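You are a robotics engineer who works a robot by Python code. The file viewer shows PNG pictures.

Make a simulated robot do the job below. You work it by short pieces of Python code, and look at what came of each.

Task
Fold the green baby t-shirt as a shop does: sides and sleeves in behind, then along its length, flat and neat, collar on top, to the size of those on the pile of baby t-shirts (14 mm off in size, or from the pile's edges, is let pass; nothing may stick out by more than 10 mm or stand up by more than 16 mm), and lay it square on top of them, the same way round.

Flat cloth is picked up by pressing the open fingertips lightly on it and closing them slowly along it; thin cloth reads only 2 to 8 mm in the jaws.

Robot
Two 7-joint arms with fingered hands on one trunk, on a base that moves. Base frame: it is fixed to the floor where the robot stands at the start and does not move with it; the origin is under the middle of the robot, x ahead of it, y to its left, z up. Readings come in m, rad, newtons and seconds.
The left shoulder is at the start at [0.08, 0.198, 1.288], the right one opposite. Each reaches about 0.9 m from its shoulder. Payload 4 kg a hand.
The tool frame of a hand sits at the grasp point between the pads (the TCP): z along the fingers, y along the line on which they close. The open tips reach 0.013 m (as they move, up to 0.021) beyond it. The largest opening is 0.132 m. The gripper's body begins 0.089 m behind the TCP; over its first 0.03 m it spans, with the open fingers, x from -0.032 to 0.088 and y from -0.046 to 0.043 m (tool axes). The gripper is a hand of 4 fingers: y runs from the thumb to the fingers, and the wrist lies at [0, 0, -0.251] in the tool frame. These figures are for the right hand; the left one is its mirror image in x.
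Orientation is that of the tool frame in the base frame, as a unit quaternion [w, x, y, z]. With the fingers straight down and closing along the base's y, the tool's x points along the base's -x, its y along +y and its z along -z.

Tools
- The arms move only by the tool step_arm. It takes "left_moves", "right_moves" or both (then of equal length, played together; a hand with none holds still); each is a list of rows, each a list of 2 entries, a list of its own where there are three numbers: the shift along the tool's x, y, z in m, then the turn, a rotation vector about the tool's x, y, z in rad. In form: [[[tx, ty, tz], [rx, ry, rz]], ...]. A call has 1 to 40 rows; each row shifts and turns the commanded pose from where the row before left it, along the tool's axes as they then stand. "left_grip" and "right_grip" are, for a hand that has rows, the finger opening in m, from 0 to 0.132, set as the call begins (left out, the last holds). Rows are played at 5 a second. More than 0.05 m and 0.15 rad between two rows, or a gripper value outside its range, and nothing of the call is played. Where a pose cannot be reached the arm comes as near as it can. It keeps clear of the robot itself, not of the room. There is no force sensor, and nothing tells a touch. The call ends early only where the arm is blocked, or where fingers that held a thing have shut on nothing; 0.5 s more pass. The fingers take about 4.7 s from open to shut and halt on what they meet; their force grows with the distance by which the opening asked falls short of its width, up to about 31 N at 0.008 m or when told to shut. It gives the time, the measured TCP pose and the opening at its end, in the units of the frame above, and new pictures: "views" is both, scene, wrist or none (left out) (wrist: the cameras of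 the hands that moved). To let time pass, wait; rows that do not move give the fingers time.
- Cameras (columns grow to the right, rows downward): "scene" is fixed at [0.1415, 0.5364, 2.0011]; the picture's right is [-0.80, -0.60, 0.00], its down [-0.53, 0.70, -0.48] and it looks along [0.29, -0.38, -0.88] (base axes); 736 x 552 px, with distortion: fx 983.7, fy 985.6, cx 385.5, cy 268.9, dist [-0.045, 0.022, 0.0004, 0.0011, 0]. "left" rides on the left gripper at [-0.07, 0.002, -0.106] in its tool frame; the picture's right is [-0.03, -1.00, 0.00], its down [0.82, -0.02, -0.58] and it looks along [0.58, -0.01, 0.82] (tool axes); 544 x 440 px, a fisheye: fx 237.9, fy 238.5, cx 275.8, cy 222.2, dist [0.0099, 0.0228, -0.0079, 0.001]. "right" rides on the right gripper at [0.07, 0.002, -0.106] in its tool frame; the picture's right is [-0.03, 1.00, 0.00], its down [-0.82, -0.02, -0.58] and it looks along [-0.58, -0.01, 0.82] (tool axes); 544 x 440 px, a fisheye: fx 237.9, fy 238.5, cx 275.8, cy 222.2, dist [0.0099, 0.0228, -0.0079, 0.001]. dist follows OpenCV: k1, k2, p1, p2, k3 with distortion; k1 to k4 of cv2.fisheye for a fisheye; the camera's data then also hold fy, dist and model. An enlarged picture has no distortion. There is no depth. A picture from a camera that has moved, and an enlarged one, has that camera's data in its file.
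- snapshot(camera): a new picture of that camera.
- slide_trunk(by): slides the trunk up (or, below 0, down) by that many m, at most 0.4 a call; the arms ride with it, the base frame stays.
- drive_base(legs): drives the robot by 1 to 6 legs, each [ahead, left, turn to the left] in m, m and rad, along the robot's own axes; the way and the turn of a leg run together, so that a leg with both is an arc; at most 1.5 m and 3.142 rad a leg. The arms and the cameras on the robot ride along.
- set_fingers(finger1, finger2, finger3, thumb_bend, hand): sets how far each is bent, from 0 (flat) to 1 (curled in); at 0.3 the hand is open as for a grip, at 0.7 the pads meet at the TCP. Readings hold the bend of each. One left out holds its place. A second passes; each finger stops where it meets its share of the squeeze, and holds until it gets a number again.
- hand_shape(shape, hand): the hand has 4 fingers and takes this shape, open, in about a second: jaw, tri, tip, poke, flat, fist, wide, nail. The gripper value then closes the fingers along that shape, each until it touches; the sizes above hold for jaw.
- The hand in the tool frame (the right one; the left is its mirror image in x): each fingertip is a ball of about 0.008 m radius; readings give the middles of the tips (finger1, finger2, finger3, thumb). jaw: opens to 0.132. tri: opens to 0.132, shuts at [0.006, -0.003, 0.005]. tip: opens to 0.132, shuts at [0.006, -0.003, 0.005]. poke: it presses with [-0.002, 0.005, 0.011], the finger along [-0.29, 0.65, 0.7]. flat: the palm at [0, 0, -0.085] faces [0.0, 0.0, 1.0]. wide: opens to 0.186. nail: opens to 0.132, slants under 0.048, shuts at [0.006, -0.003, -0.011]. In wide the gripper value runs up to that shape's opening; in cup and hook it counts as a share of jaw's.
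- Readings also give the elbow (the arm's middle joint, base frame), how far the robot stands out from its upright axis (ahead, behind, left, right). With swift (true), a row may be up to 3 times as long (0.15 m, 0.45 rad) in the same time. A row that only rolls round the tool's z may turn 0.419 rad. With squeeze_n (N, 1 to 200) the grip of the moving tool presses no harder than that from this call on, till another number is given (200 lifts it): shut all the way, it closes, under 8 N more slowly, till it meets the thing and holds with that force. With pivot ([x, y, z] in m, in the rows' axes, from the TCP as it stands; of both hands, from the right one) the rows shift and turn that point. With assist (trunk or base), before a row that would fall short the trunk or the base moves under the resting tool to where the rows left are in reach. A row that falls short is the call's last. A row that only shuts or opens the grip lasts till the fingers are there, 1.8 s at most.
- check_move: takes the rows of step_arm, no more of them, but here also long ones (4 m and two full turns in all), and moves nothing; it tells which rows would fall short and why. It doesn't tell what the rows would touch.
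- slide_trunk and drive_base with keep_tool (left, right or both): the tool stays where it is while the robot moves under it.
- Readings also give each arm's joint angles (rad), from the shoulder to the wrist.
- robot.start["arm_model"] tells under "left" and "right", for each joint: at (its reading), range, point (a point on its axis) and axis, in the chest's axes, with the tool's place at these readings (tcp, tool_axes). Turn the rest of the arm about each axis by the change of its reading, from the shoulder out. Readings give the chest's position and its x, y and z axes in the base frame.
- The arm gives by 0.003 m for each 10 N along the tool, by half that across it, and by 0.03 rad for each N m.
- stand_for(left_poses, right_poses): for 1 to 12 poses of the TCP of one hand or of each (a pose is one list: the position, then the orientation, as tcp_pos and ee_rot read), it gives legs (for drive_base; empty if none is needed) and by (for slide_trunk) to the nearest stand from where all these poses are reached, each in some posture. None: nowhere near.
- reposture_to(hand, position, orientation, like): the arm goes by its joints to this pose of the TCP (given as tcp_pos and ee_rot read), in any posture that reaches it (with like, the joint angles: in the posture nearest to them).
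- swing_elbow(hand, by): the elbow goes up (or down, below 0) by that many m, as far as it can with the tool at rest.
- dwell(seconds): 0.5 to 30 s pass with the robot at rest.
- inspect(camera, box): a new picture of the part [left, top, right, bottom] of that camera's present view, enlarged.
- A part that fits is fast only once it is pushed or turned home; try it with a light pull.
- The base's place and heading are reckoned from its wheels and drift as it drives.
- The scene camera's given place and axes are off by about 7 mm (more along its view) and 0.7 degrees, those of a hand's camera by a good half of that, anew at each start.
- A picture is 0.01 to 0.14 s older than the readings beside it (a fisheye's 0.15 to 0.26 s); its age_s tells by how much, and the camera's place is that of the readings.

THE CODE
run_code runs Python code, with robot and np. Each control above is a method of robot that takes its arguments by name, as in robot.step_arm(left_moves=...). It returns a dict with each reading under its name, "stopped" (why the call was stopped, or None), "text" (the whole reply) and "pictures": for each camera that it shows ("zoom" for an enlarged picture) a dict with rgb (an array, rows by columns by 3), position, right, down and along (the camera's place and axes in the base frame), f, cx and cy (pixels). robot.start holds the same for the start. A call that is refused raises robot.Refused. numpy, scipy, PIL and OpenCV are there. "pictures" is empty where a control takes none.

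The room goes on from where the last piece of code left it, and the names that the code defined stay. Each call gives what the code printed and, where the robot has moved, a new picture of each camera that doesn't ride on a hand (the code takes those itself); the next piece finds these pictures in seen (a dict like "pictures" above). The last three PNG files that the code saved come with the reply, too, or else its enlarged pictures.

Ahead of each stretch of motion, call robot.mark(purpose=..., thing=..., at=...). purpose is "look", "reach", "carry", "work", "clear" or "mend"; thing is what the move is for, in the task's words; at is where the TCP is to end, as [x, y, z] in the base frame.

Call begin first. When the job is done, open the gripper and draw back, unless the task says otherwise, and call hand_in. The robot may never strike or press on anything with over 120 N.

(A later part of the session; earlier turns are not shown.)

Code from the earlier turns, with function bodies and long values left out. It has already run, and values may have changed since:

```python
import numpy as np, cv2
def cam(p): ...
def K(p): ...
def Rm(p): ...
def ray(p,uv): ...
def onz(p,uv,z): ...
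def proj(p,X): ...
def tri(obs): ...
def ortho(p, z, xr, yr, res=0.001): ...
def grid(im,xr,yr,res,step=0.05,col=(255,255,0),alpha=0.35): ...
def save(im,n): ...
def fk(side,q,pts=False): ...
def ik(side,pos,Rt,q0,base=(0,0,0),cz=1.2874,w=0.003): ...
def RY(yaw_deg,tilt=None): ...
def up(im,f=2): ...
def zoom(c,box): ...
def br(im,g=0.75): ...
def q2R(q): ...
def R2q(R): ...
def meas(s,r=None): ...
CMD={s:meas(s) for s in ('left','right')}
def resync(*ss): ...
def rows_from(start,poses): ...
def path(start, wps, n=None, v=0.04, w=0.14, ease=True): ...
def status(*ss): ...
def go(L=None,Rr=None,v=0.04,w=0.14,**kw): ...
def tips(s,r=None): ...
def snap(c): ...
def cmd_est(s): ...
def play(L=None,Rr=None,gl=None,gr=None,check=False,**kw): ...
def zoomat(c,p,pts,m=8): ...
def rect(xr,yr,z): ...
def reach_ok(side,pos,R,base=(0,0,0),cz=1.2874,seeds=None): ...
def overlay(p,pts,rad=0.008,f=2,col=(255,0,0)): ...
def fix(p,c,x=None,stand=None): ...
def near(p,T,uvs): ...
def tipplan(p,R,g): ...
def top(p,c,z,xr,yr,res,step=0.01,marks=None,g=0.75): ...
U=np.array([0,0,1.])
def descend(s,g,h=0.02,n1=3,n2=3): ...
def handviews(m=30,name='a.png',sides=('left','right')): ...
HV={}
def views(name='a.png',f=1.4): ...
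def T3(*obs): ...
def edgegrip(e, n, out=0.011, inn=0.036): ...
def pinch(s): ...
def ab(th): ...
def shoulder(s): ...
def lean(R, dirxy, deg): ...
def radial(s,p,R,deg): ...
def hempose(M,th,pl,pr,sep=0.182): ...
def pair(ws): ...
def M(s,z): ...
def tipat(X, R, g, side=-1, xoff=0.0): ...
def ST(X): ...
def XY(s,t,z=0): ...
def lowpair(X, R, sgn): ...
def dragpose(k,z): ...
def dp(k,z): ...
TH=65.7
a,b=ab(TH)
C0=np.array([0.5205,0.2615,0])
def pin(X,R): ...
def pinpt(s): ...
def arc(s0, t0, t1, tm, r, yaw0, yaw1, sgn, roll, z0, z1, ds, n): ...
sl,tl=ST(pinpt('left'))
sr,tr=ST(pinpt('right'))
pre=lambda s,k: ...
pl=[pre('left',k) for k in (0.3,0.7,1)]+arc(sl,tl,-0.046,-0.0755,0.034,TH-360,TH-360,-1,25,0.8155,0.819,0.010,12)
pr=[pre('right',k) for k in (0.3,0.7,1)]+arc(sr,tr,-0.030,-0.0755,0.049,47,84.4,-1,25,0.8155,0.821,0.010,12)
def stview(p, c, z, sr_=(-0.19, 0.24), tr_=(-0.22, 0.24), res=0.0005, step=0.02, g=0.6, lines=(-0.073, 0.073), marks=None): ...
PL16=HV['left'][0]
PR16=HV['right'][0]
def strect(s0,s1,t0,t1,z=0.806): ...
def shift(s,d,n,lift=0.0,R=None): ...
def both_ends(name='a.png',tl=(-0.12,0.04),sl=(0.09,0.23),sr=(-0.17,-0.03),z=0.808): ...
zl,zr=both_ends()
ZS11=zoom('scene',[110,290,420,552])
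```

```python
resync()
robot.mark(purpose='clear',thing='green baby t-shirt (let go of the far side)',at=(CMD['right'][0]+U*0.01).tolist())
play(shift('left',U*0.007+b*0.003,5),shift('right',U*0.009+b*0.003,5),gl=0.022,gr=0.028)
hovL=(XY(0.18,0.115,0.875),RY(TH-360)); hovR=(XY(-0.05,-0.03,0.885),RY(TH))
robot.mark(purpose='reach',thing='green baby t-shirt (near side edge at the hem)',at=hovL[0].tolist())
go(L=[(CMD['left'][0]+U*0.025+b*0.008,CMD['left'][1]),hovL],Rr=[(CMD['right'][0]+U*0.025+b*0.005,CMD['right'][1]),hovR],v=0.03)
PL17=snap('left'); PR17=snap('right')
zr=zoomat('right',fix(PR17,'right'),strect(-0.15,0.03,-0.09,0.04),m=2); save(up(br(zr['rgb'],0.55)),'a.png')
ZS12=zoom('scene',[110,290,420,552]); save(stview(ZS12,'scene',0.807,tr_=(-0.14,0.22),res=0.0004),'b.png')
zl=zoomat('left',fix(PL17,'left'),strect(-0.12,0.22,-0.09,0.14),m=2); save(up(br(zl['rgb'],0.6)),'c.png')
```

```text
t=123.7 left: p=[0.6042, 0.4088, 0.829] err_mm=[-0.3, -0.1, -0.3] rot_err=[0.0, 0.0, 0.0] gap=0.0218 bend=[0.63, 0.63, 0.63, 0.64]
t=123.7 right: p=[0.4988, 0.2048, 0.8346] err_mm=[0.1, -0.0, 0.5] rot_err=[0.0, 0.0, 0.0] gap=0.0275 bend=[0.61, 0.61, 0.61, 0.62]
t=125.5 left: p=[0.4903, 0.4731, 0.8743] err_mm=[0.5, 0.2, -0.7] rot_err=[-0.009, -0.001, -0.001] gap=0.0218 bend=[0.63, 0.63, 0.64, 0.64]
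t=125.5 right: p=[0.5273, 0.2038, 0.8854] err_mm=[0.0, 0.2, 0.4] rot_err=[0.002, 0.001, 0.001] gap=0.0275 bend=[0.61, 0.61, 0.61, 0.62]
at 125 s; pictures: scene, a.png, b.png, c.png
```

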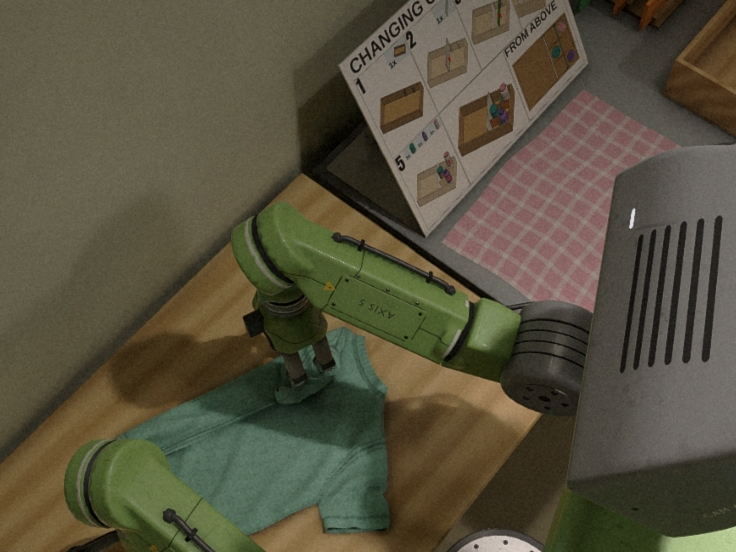

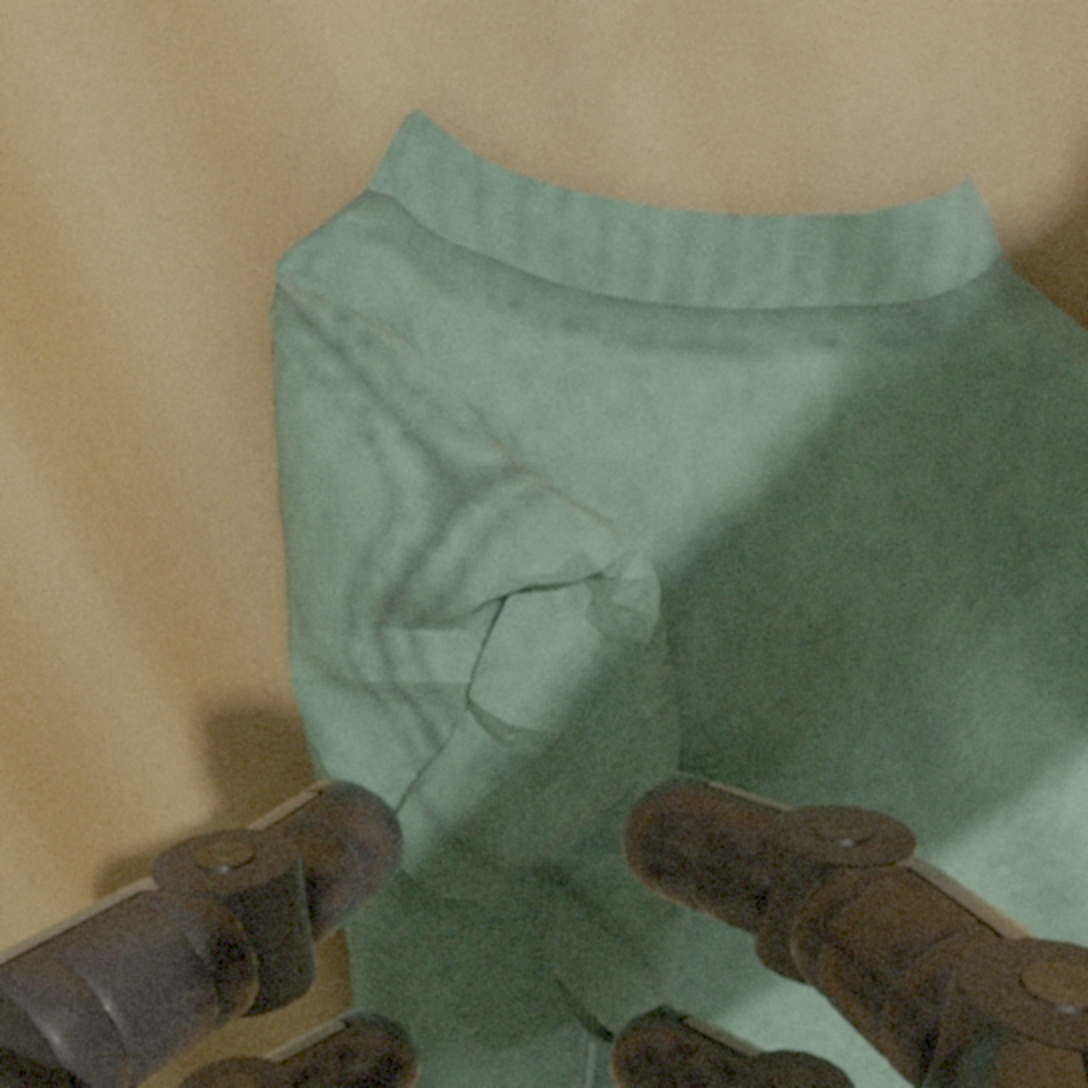

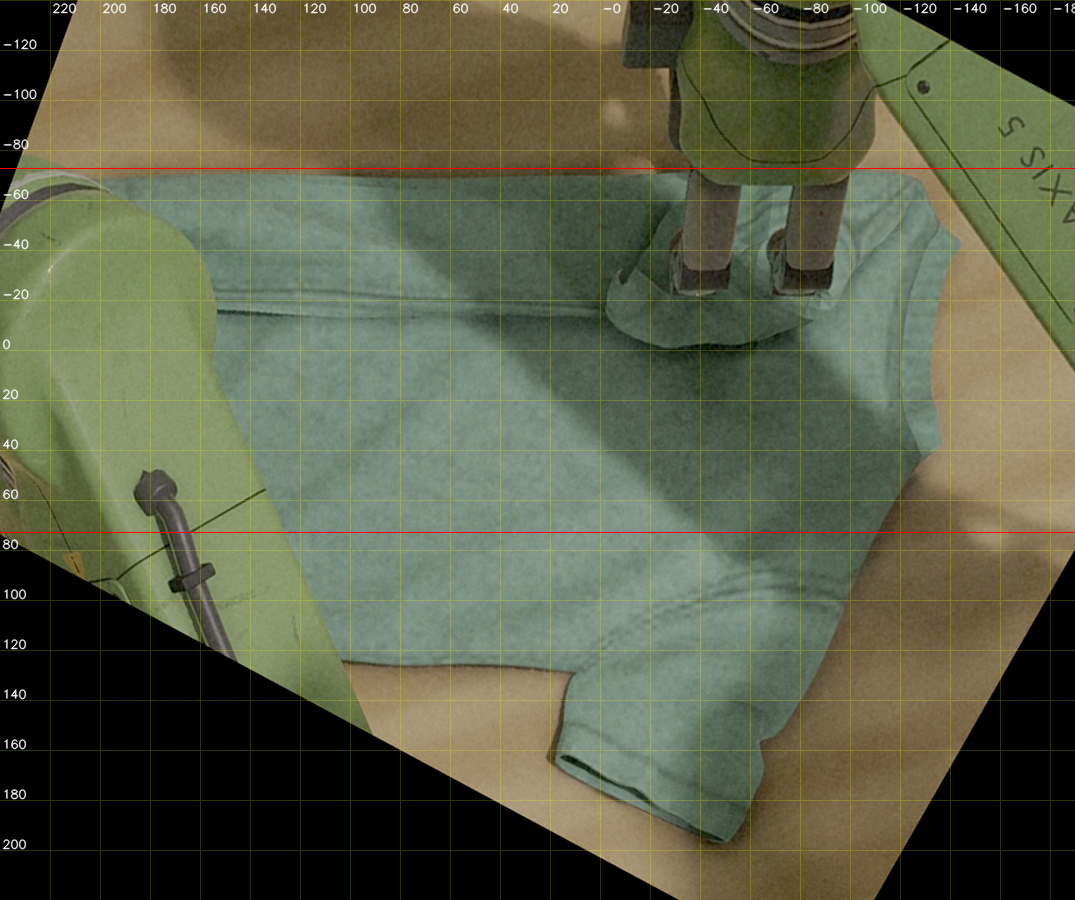

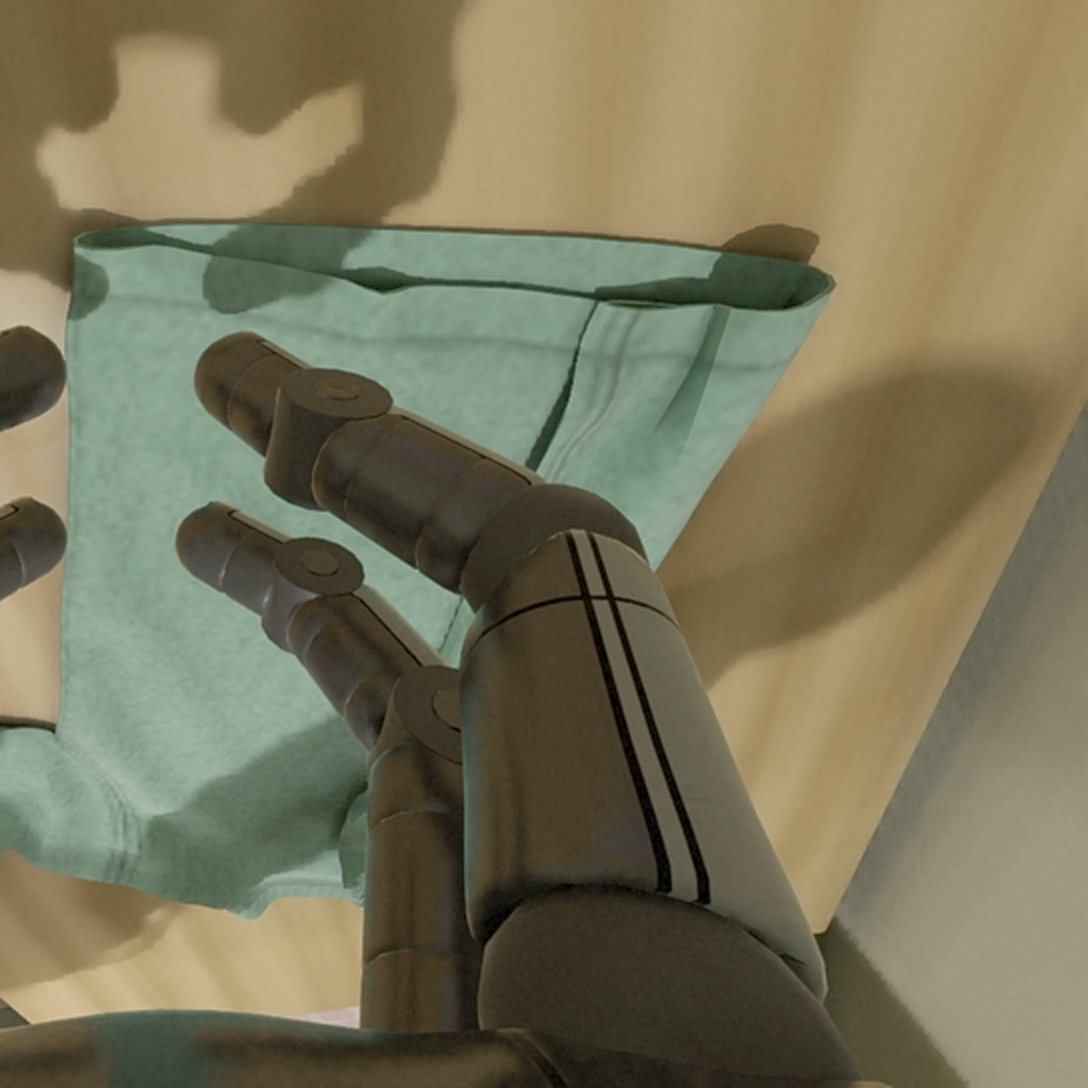

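```python
zr=zoomat('right',fix(PR17,'right'),strect(-0.10,0.01,-0.075,0.01,0.812),m=2); ZR17=zr
save(up(np.clip((zr['rgb'].astype(float)-20)*2.2,0,255).astype(np.uint8)),'a.png')
zs=zoom('scene',[265,345,345,415]); ZS13=zs; save(up(np.clip((zs['rgb'].astype(float)-15)*2.2,0,255).astype(np.uint8)),'b.png')
save(np.hstack([stview(zr,'right',0.813,(-0.11,0.02),(-0.09,0.03),0.0002,0.01,g=0.5),stview(zs,'scene',0.813,(-0.11,0.02),(-0.09,0.03),0.0002,0.01,g=0.5)]),'c.png')
```

```text
at 125 s; pictures: a.png, b.png, c.png
```

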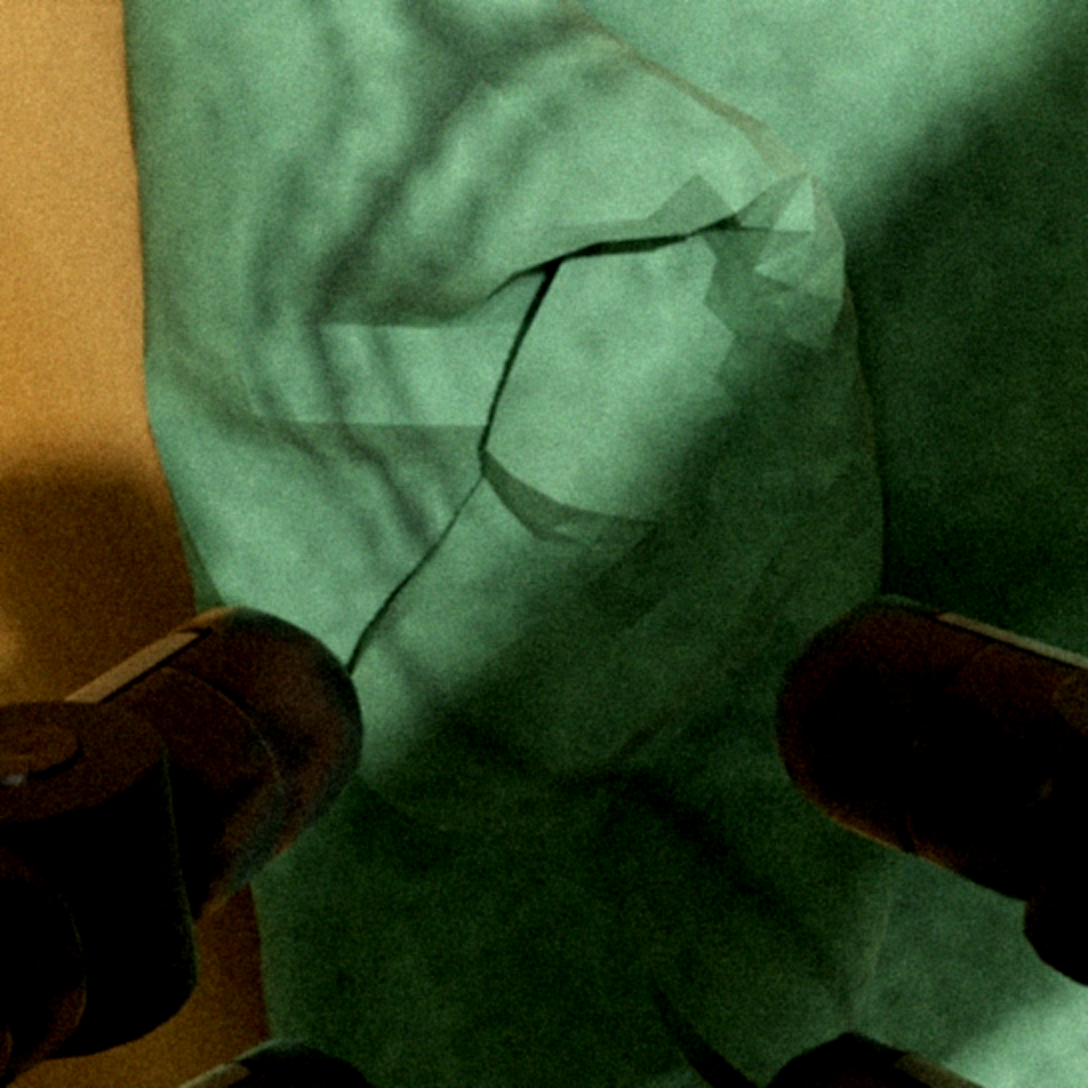

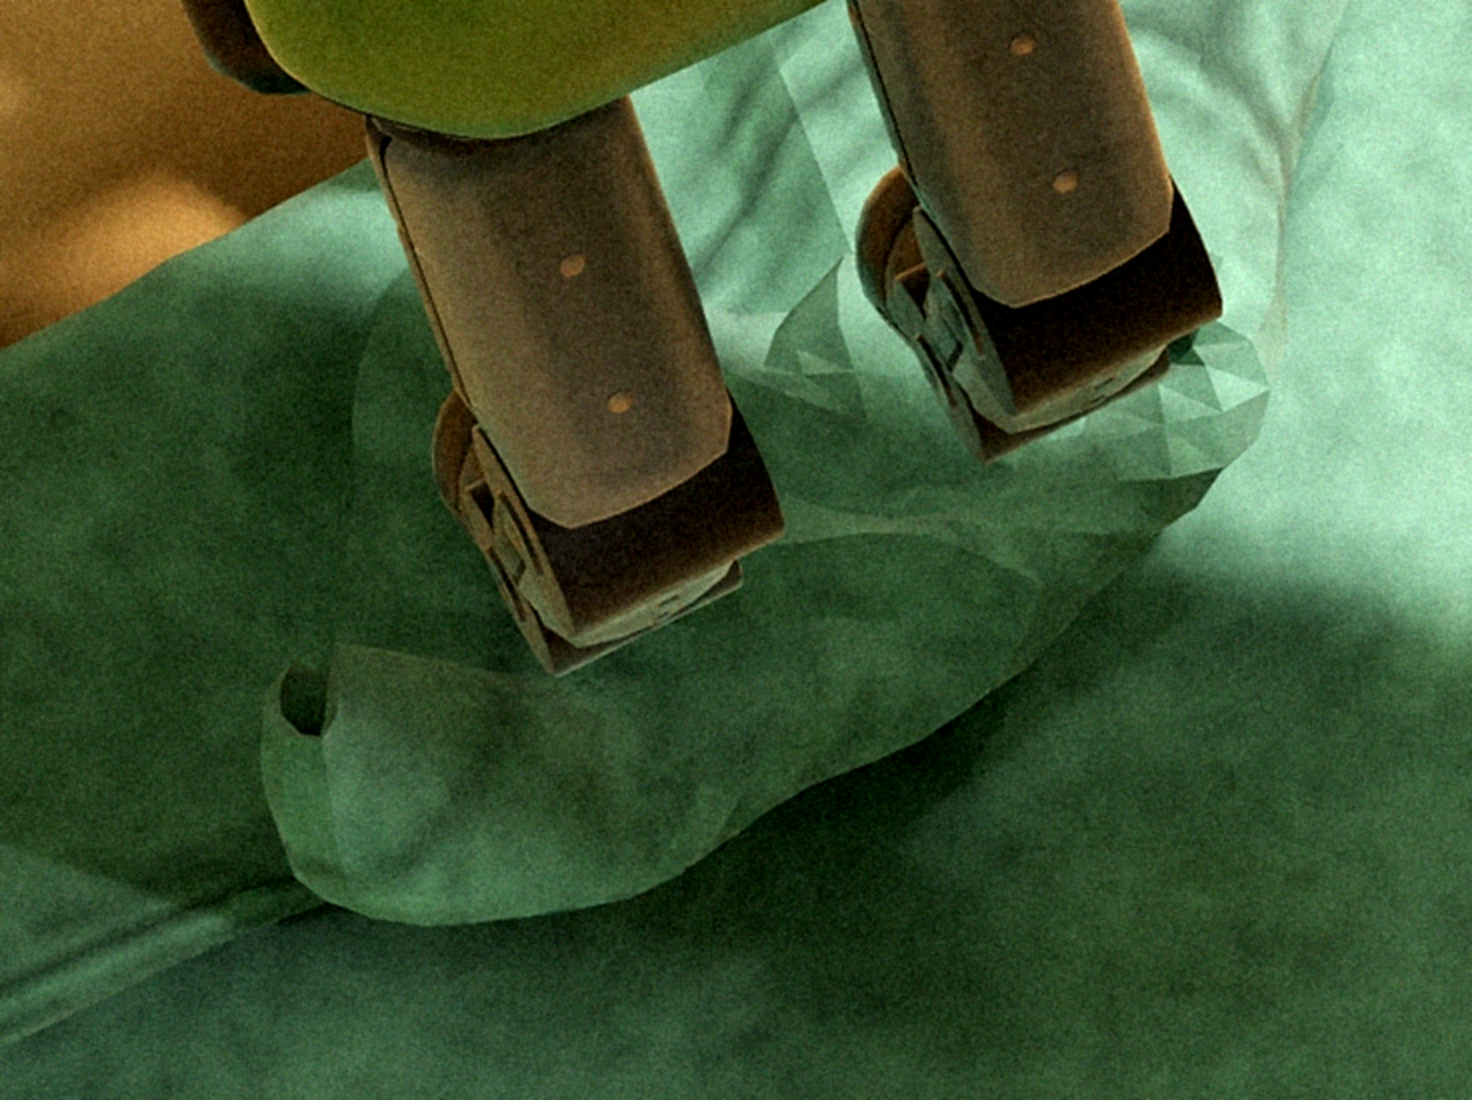

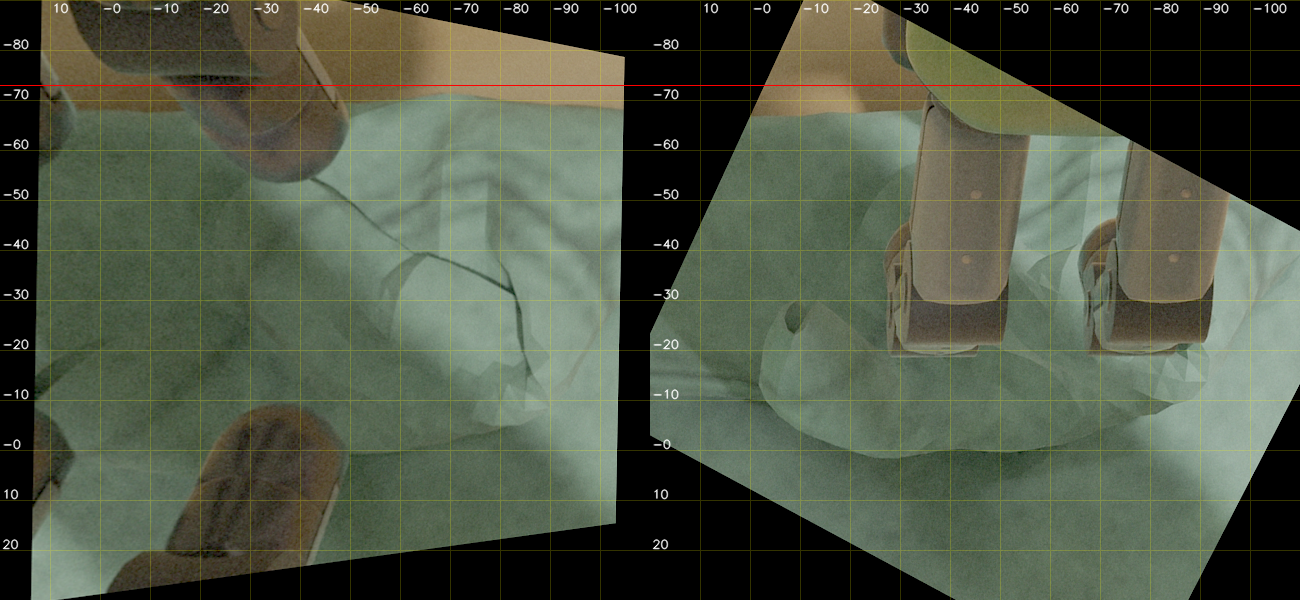

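```python
resync('right')
def spreadpose(g,z,ln):
    R=lean(RY(TH+3),b,ln); return tipat(XY(-0.049,-0.0655,z),R,g,-1)
p0=spreadpose(0.013,0.8100,2.0)
robot.mark(purpose='work',thing='green baby t-shirt (open the far sleeve flat)',at=p0[0].tolist())
pr=path(CMD['right'],[(p0[0]+U*0.03,p0[1])],n=3)+[(p0[0]+U*h,p0[1]) for h in (0.018,0.009,0.003,0)]
play(None,pr,gr=0.013)
print(ST(tips('right')),tips('right')[:,2])
handviews(m=70,name='a.png',sides=('right',))
gs=np.linspace(0.013,0.052,8)[1:]
play(None,[spreadpose(g,0.8100,2.0*(1-(g-0.013)/0.05)) for g in gs],gr=0.052)
print(ST(tips('right')),tips('right')[:,2])
handviews(m=50,name='b.png',sides=('right',))
```

```text
t=127.4 right: p=[0.5471, 0.1951, 0.8182] err_mm=[0.4, 0.0, 2.7] rot_err=[0.002, -0.006, 0.004] gap=0.0134 bend=[0.67, 0.67, 0.66, 0.66]
[[-0.069 -0.039]
 [-0.032 -0.036]
 [-0.031 -0.064]
 [-0.067 -0.066]] [0.813 0.814 0.813 0.813]
t=129.3 right: p=[0.5287, 0.2023, 0.8184] err_mm=[0.3, 0.1, 3.1] rot_err=[0.005, -0.001, 0.002] gap=0.0508 bend=[0.56, 0.54, 0.54, 0.54]
[[-0.07  -0.001]
 [-0.035  0.005]
 [-0.031 -0.065]
 [-0.068 -0.066]] [0.813 0.813 0.813 0.813]
at 129 s; pictures: scene, a.png, b.png
```

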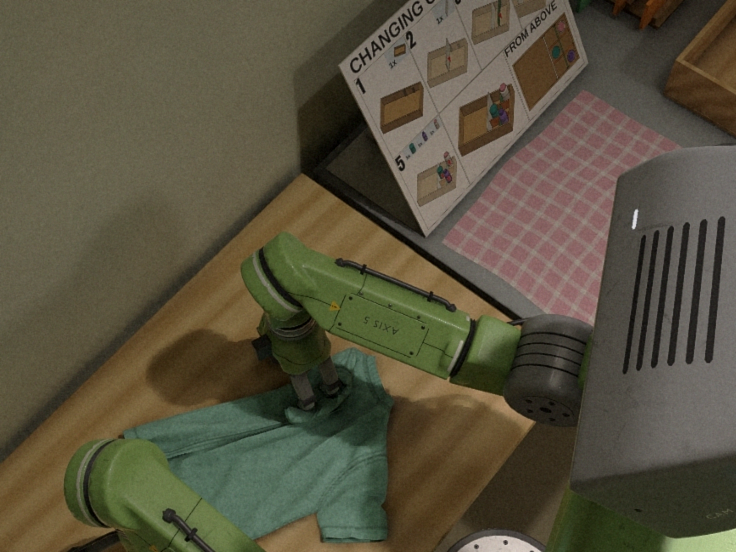

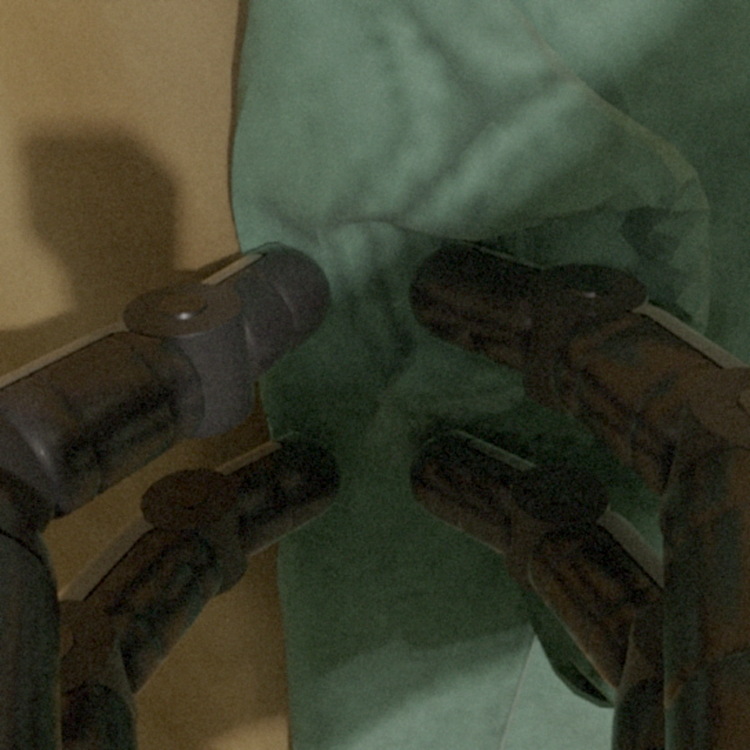

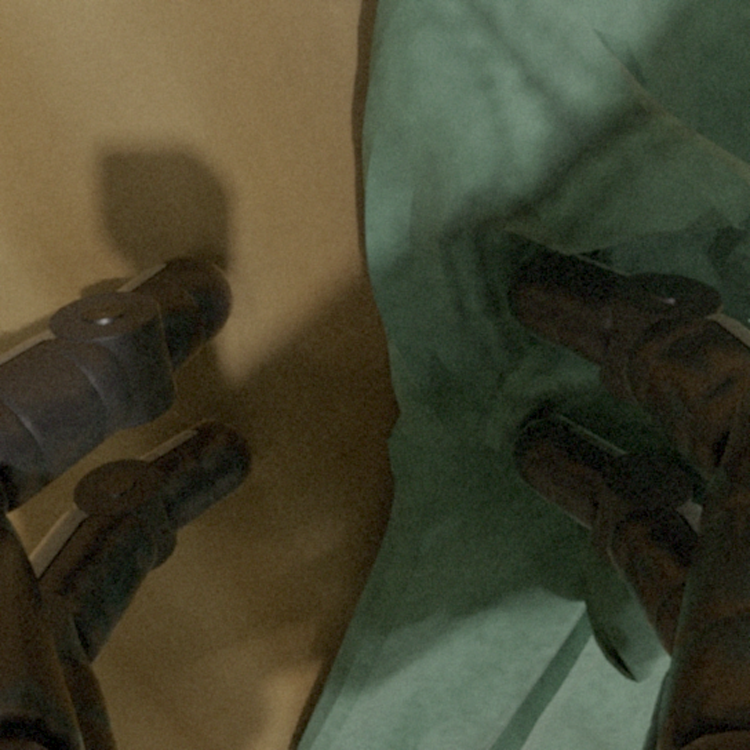

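```python
robot.mark(purpose='mend',thing='green baby t-shirt (slide the shoulder part back)',at=(CMD['right'][0]-b*0.04).tolist())
bb=ab(TH+3)[1]
play(None,shift('right',-bb*0.040+U*0.0005,8))
ZS12=zoom('scene',[110,290,420,552]); save(stview(ZS12,'scene',0.807,tr_=(-0.14,0.22),res=0.0004),'b.png')
p=snap('right'); zr=zoomat('right',fix(p,'right'),strect(-0.15,0.06,-0.1,0.08),m=2); save(up(br(zr['rgb'],0.55)),'a.png')
```

```text
t=131.3 right: p=[0.5655, 0.1884, 0.8184] err_mm=[-0.2, 0.7, 2.6] rot_err=[0.007, 0.003, 0.002] gap=0.0514 bend=[0.54, 0.55, 0.54, 0.54]
at 131 s; pictures: scene, b.png, a.png
```

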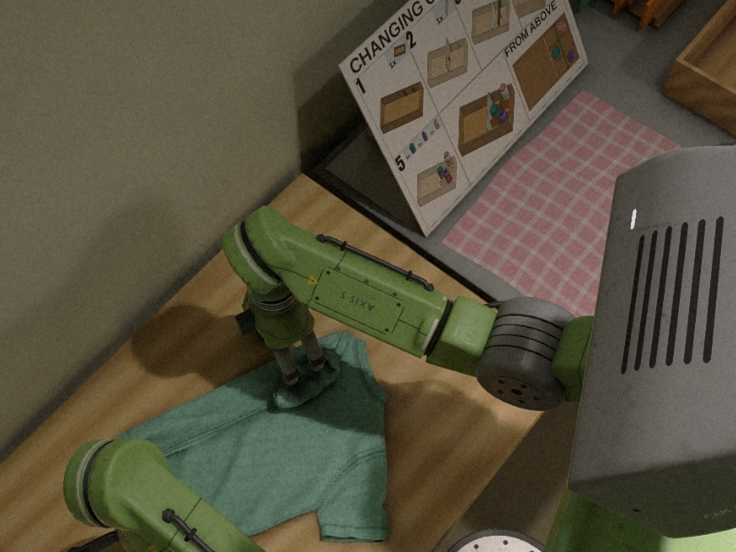

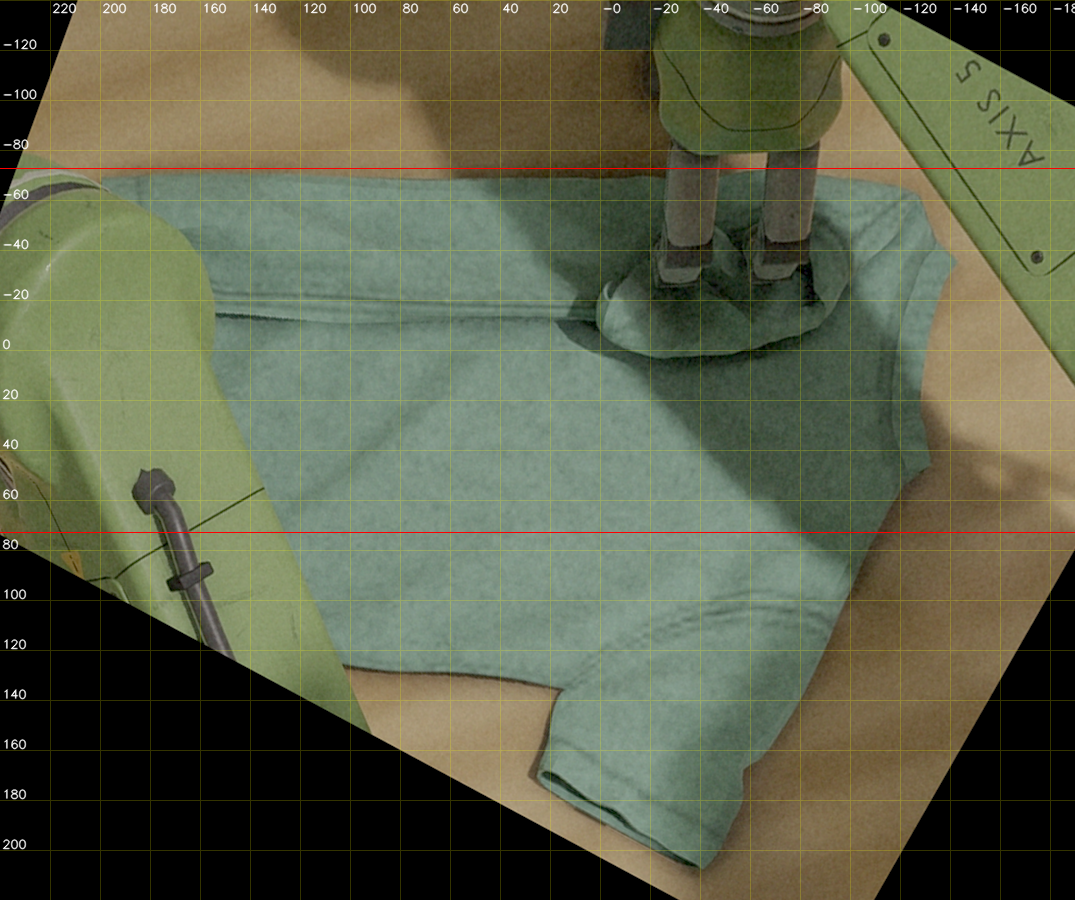

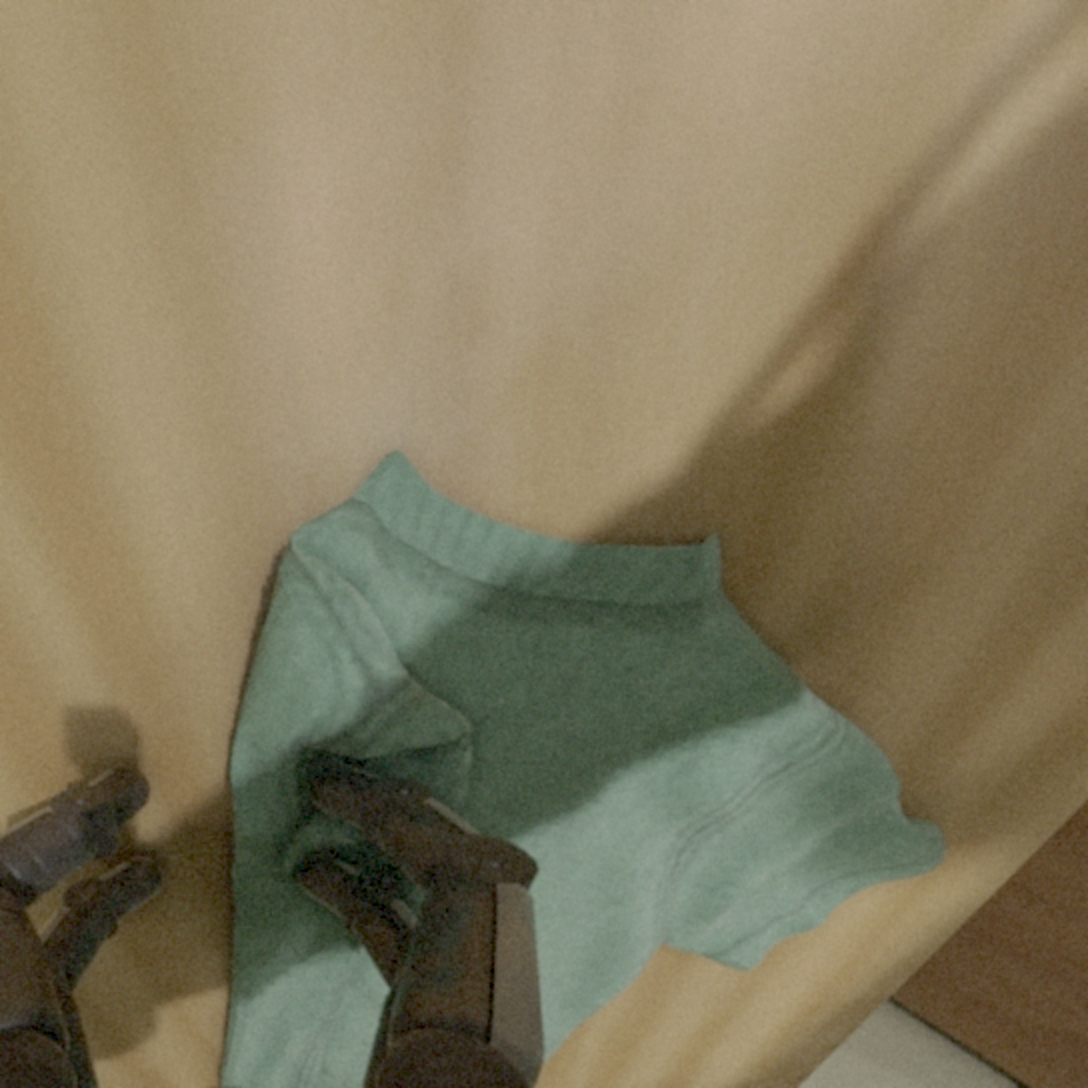

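```python
CMD['right']=(meas('right')[0]-U*0.0026,CMD['right'][1])
robot.mark(purpose='mend',thing='green baby t-shirt (far cuff)',at=XY(-0.035,-0.04,0.868).tolist())
go(Rr=[(CMD['right'][0]+U*0.02,CMD['right'][1]),(XY(-0.025,-0.045,0.868),RY(TH))],v=0.025)
p=snap('right'); zr=zoomat('right',fix(p,'right'),strect(-0.10,0.02,-0.075,0.01,0.812),m=2); ZR18=zr
def enh(im,lo=1,hi=99.7):
    im=im.astype(float); l,h=np.percentile(im,lo),np.percentile(im,hi); return (255*np.clip((im-l)/(h-l),0,1)**0.7).astype(np.uint8)
save(up(enh(zr['rgb'])),'a.png')
zs=zoom('scene',[260,345,345,420]); ZS14=zs; save(up(enh(zs['rgb'])),'b.png')
p=snap('left'); zl=zoomat('left',fix(p,'left'),strect(-0.10,0.02,-0.075,0.01,0.812),m=2); ZL18=zl; save(up(enh(zl['rgb'])),'c.png')
```

```text
t=132.5 right: p=[0.5515, 0.2194, 0.8681] err_mm=[0.3, -0.8, 0.1] rot_err=[-0.0, -0.0, 0.004] gap=0.0514 bend=[0.54, 0.55, 0.54, 0.54]
at 133 s; pictures: scene, a.png, b.png, c.png
```

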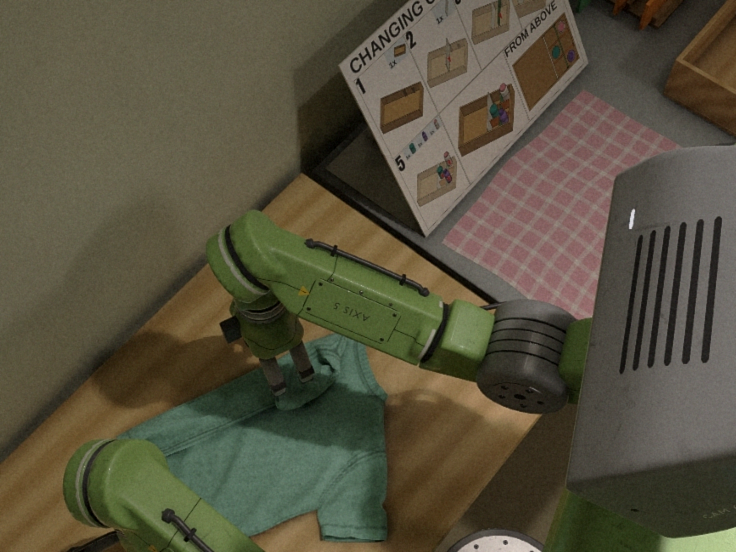

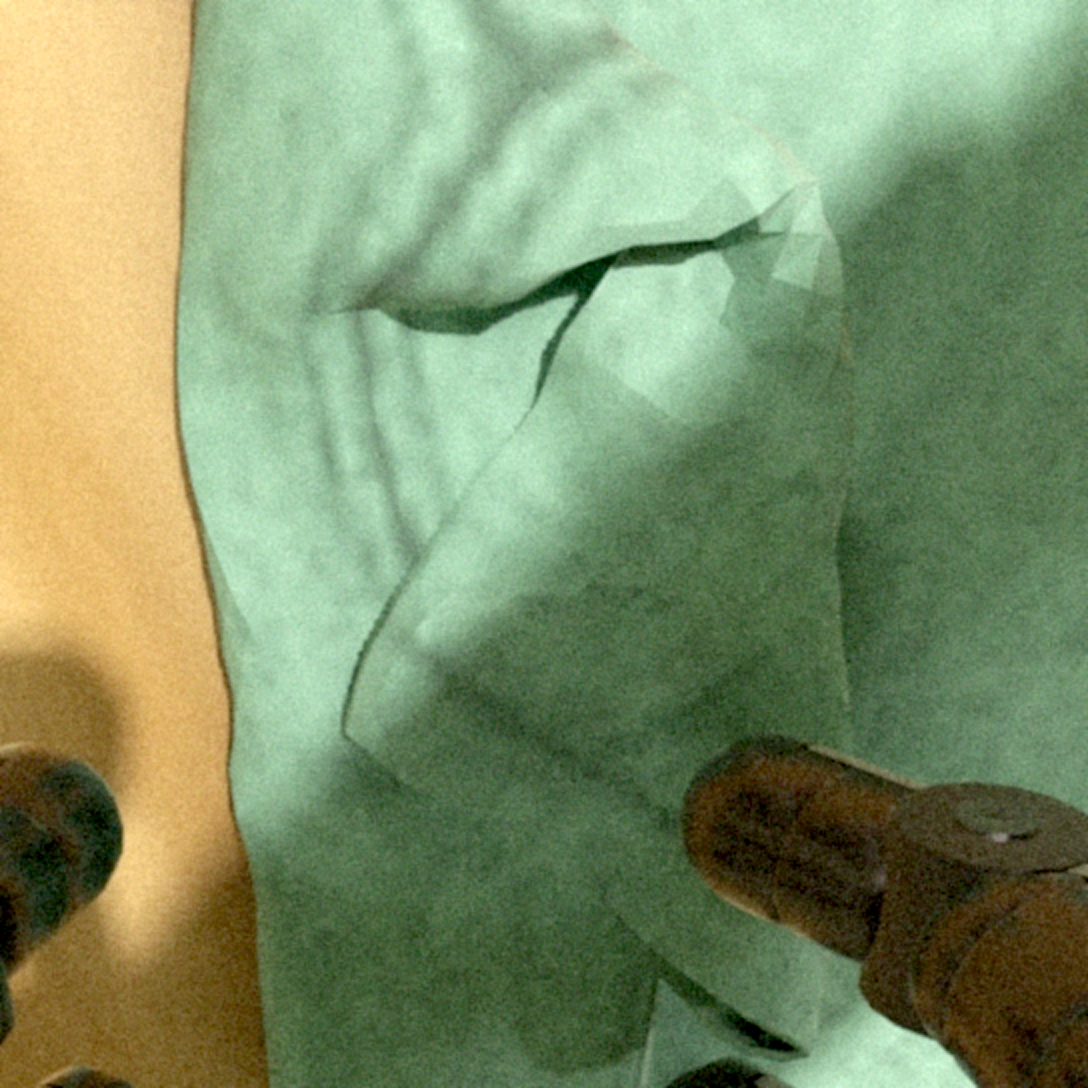

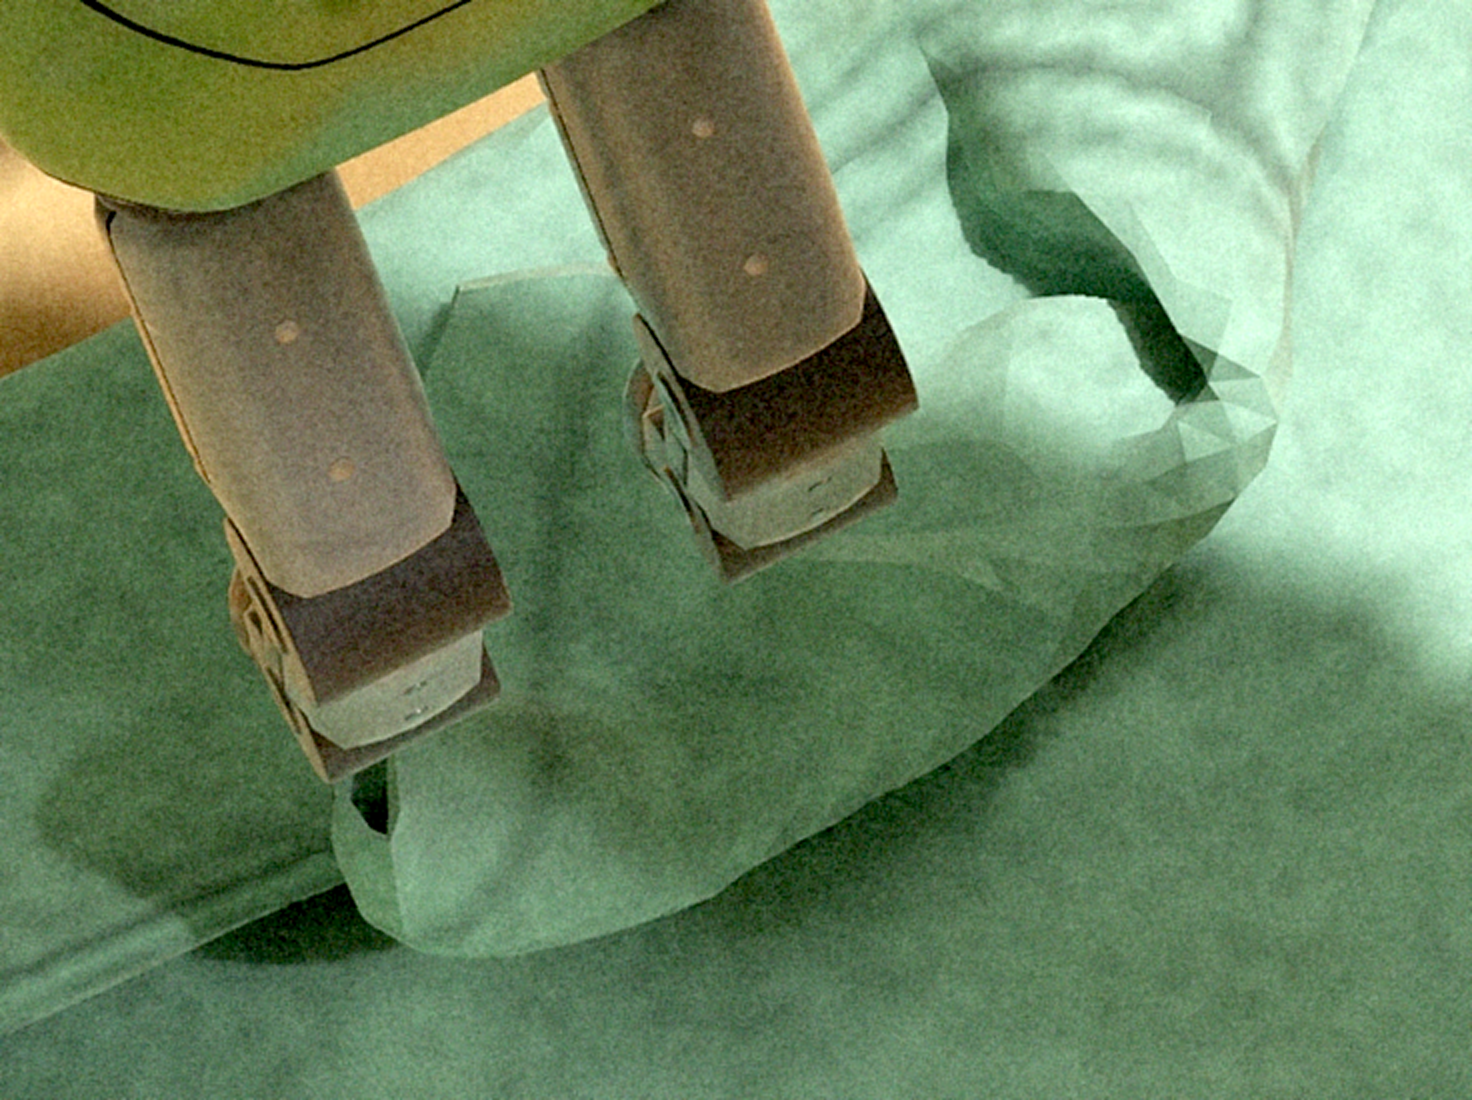

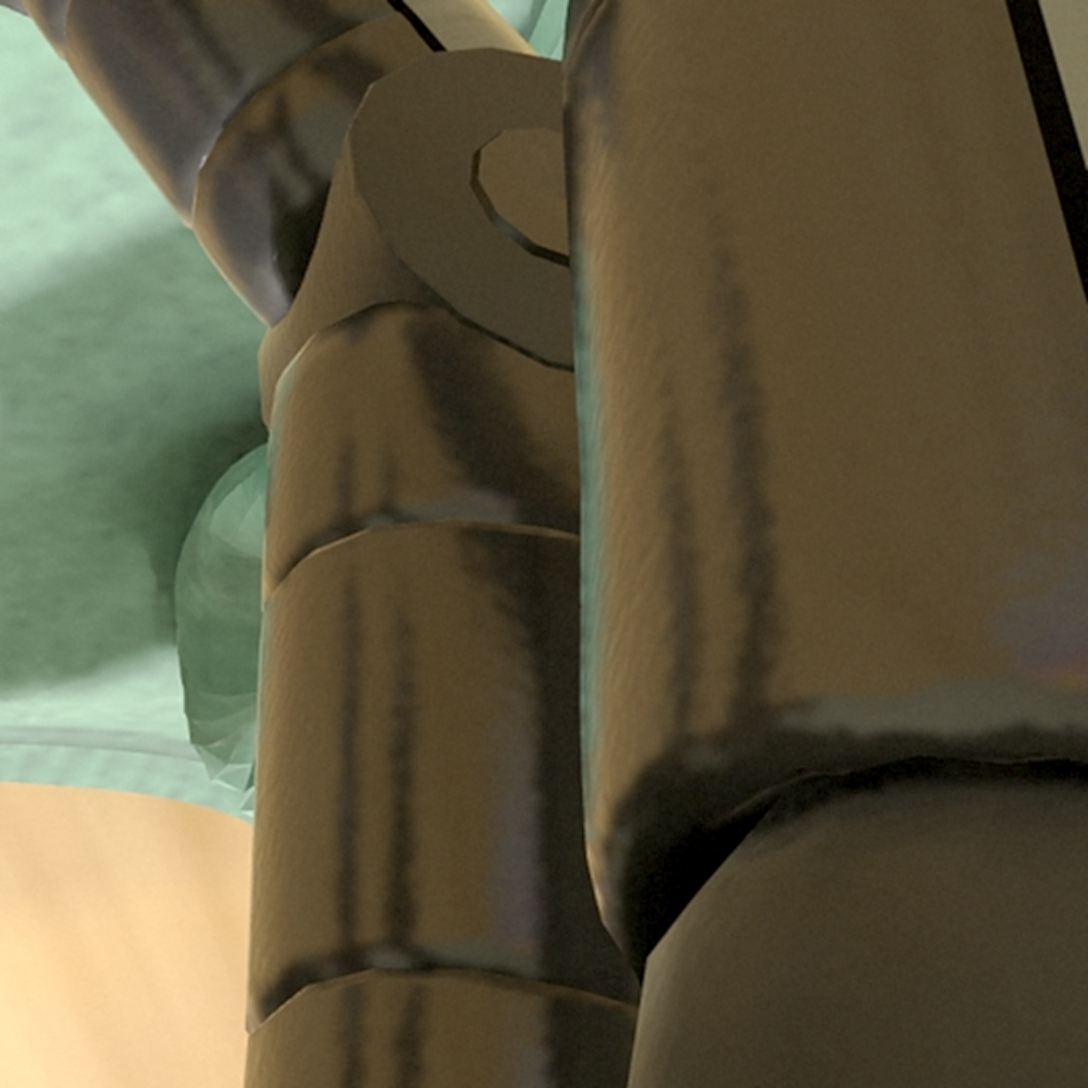

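```python
def rep(n,*obs):
    X,e=T3(*obs); print(n,np.round(ST(X),4).tolist(),round(X[2],4),np.round(e,4).tolist())
rep('tip',(ZR18,'right',(344,735)),(ZS14,'scene',(457,289)))
rep('kink',(ZR18,'right',(812,180)),(ZS14,'scene',(1262,376)))
rep('pleat start',(ZR18,'right',(335,312)),(ZS14,'scene',(920,42)))
rep('pleat top',(ZR18,'right',(630,224)),(ZS14,'scene',(1068,190)))
rep('cuff corner',(ZR18,'right',(812,1055)),(ZS14,'scene',(388,835)))
for zz in (0.82,0.83): print(zz,ST(onz(fix(ZS14,'scene'),np.array([(388,835),(340,800),(450,955),(720,890),(1000,720)])/2,zz)).round(3).tolist())
```

```text
tip [-0.0312, -0.0552] 0.8102 [0.0006, 0.0006]
kink [-0.0897, -0.0082] 0.824 [0.0014, 0.0014]
pleat start [-0.0785, -0.0542] 0.816 [0.0016, 0.0016]
pleat top [-0.0842, -0.0273] 0.8325 [0.0046, 0.0046]
cuff corner [-0.0016, 0.0009] 0.8401 [0.001, 0.001]
0.82 [[-0.003, -0.008], [-0.0, -0.013], [-0.003, 0.005], [-0.026, 0.01], [-0.054, 0.008]]
0.83 [[-0.002, -0.004], [0.001, -0.009], [-0.002, 0.009], [-0.025, 0.014], [-0.053, 0.012]]
at 133 s; pictures: none, as the robot has not moved
```

```python
resync('right')
def stv(s,t): return a*s+b*t
nin=stv(-0.87,0.49); tipdir=stv(-0.49,-0.87)
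Rg=lean(lean(RY(126.3),tipdir,16),nin,12)
def pairpose(X,R,sgn): return (np.array(X,float)-R@np.array([sgn*0.018,0,0.005]),R)
E=XY(-0.020,-0.035,0)
g0=pairpose(E+nin*0.004+U*0.8212,Rg,-1)
tp=tipplan(*g0,0.018); print(ST(tp),tp[:,2])
pr=path(CMD['right'],[(g0[0]+U*0.025-nin*0.008,Rg)],v=0.03)+[(g0[0]+U*h-nin*d,Rg) for h,d in ((0.012,0.006),(0.004,0.004),(0,0))]
c=play(None,pr,check=True); print(c['text'].split('\n')[0])
robot.mark(purpose='mend',thing='green baby t-shirt (far cuff)',at=g0[0].tolist())
play(None,pr,gr=0.018)
handviews(m=60,name='a.png',sides=('right',))
zs=zoom('scene',[250,340,345,425]); save(up(enh(zs['rgb'])),'b.png')
```

```text
[[-0.053 -0.056]
 [-0.024 -0.072]
 [-0.038 -0.025]
 [-0.009 -0.041]] [0.834 0.827 0.825 0.818]
every row is in reach
t=135.2 right: p=[0.5522, 0.2148, 0.8307] err_mm=[0.2, -0.1, -0.1] rot_err=[-0.003, -0.002, -0.005] gap=0.0178 bend=[0.65, 0.65, 0.65, 0.65]
at 135 s; pictures: scene, a.png, b.png
```

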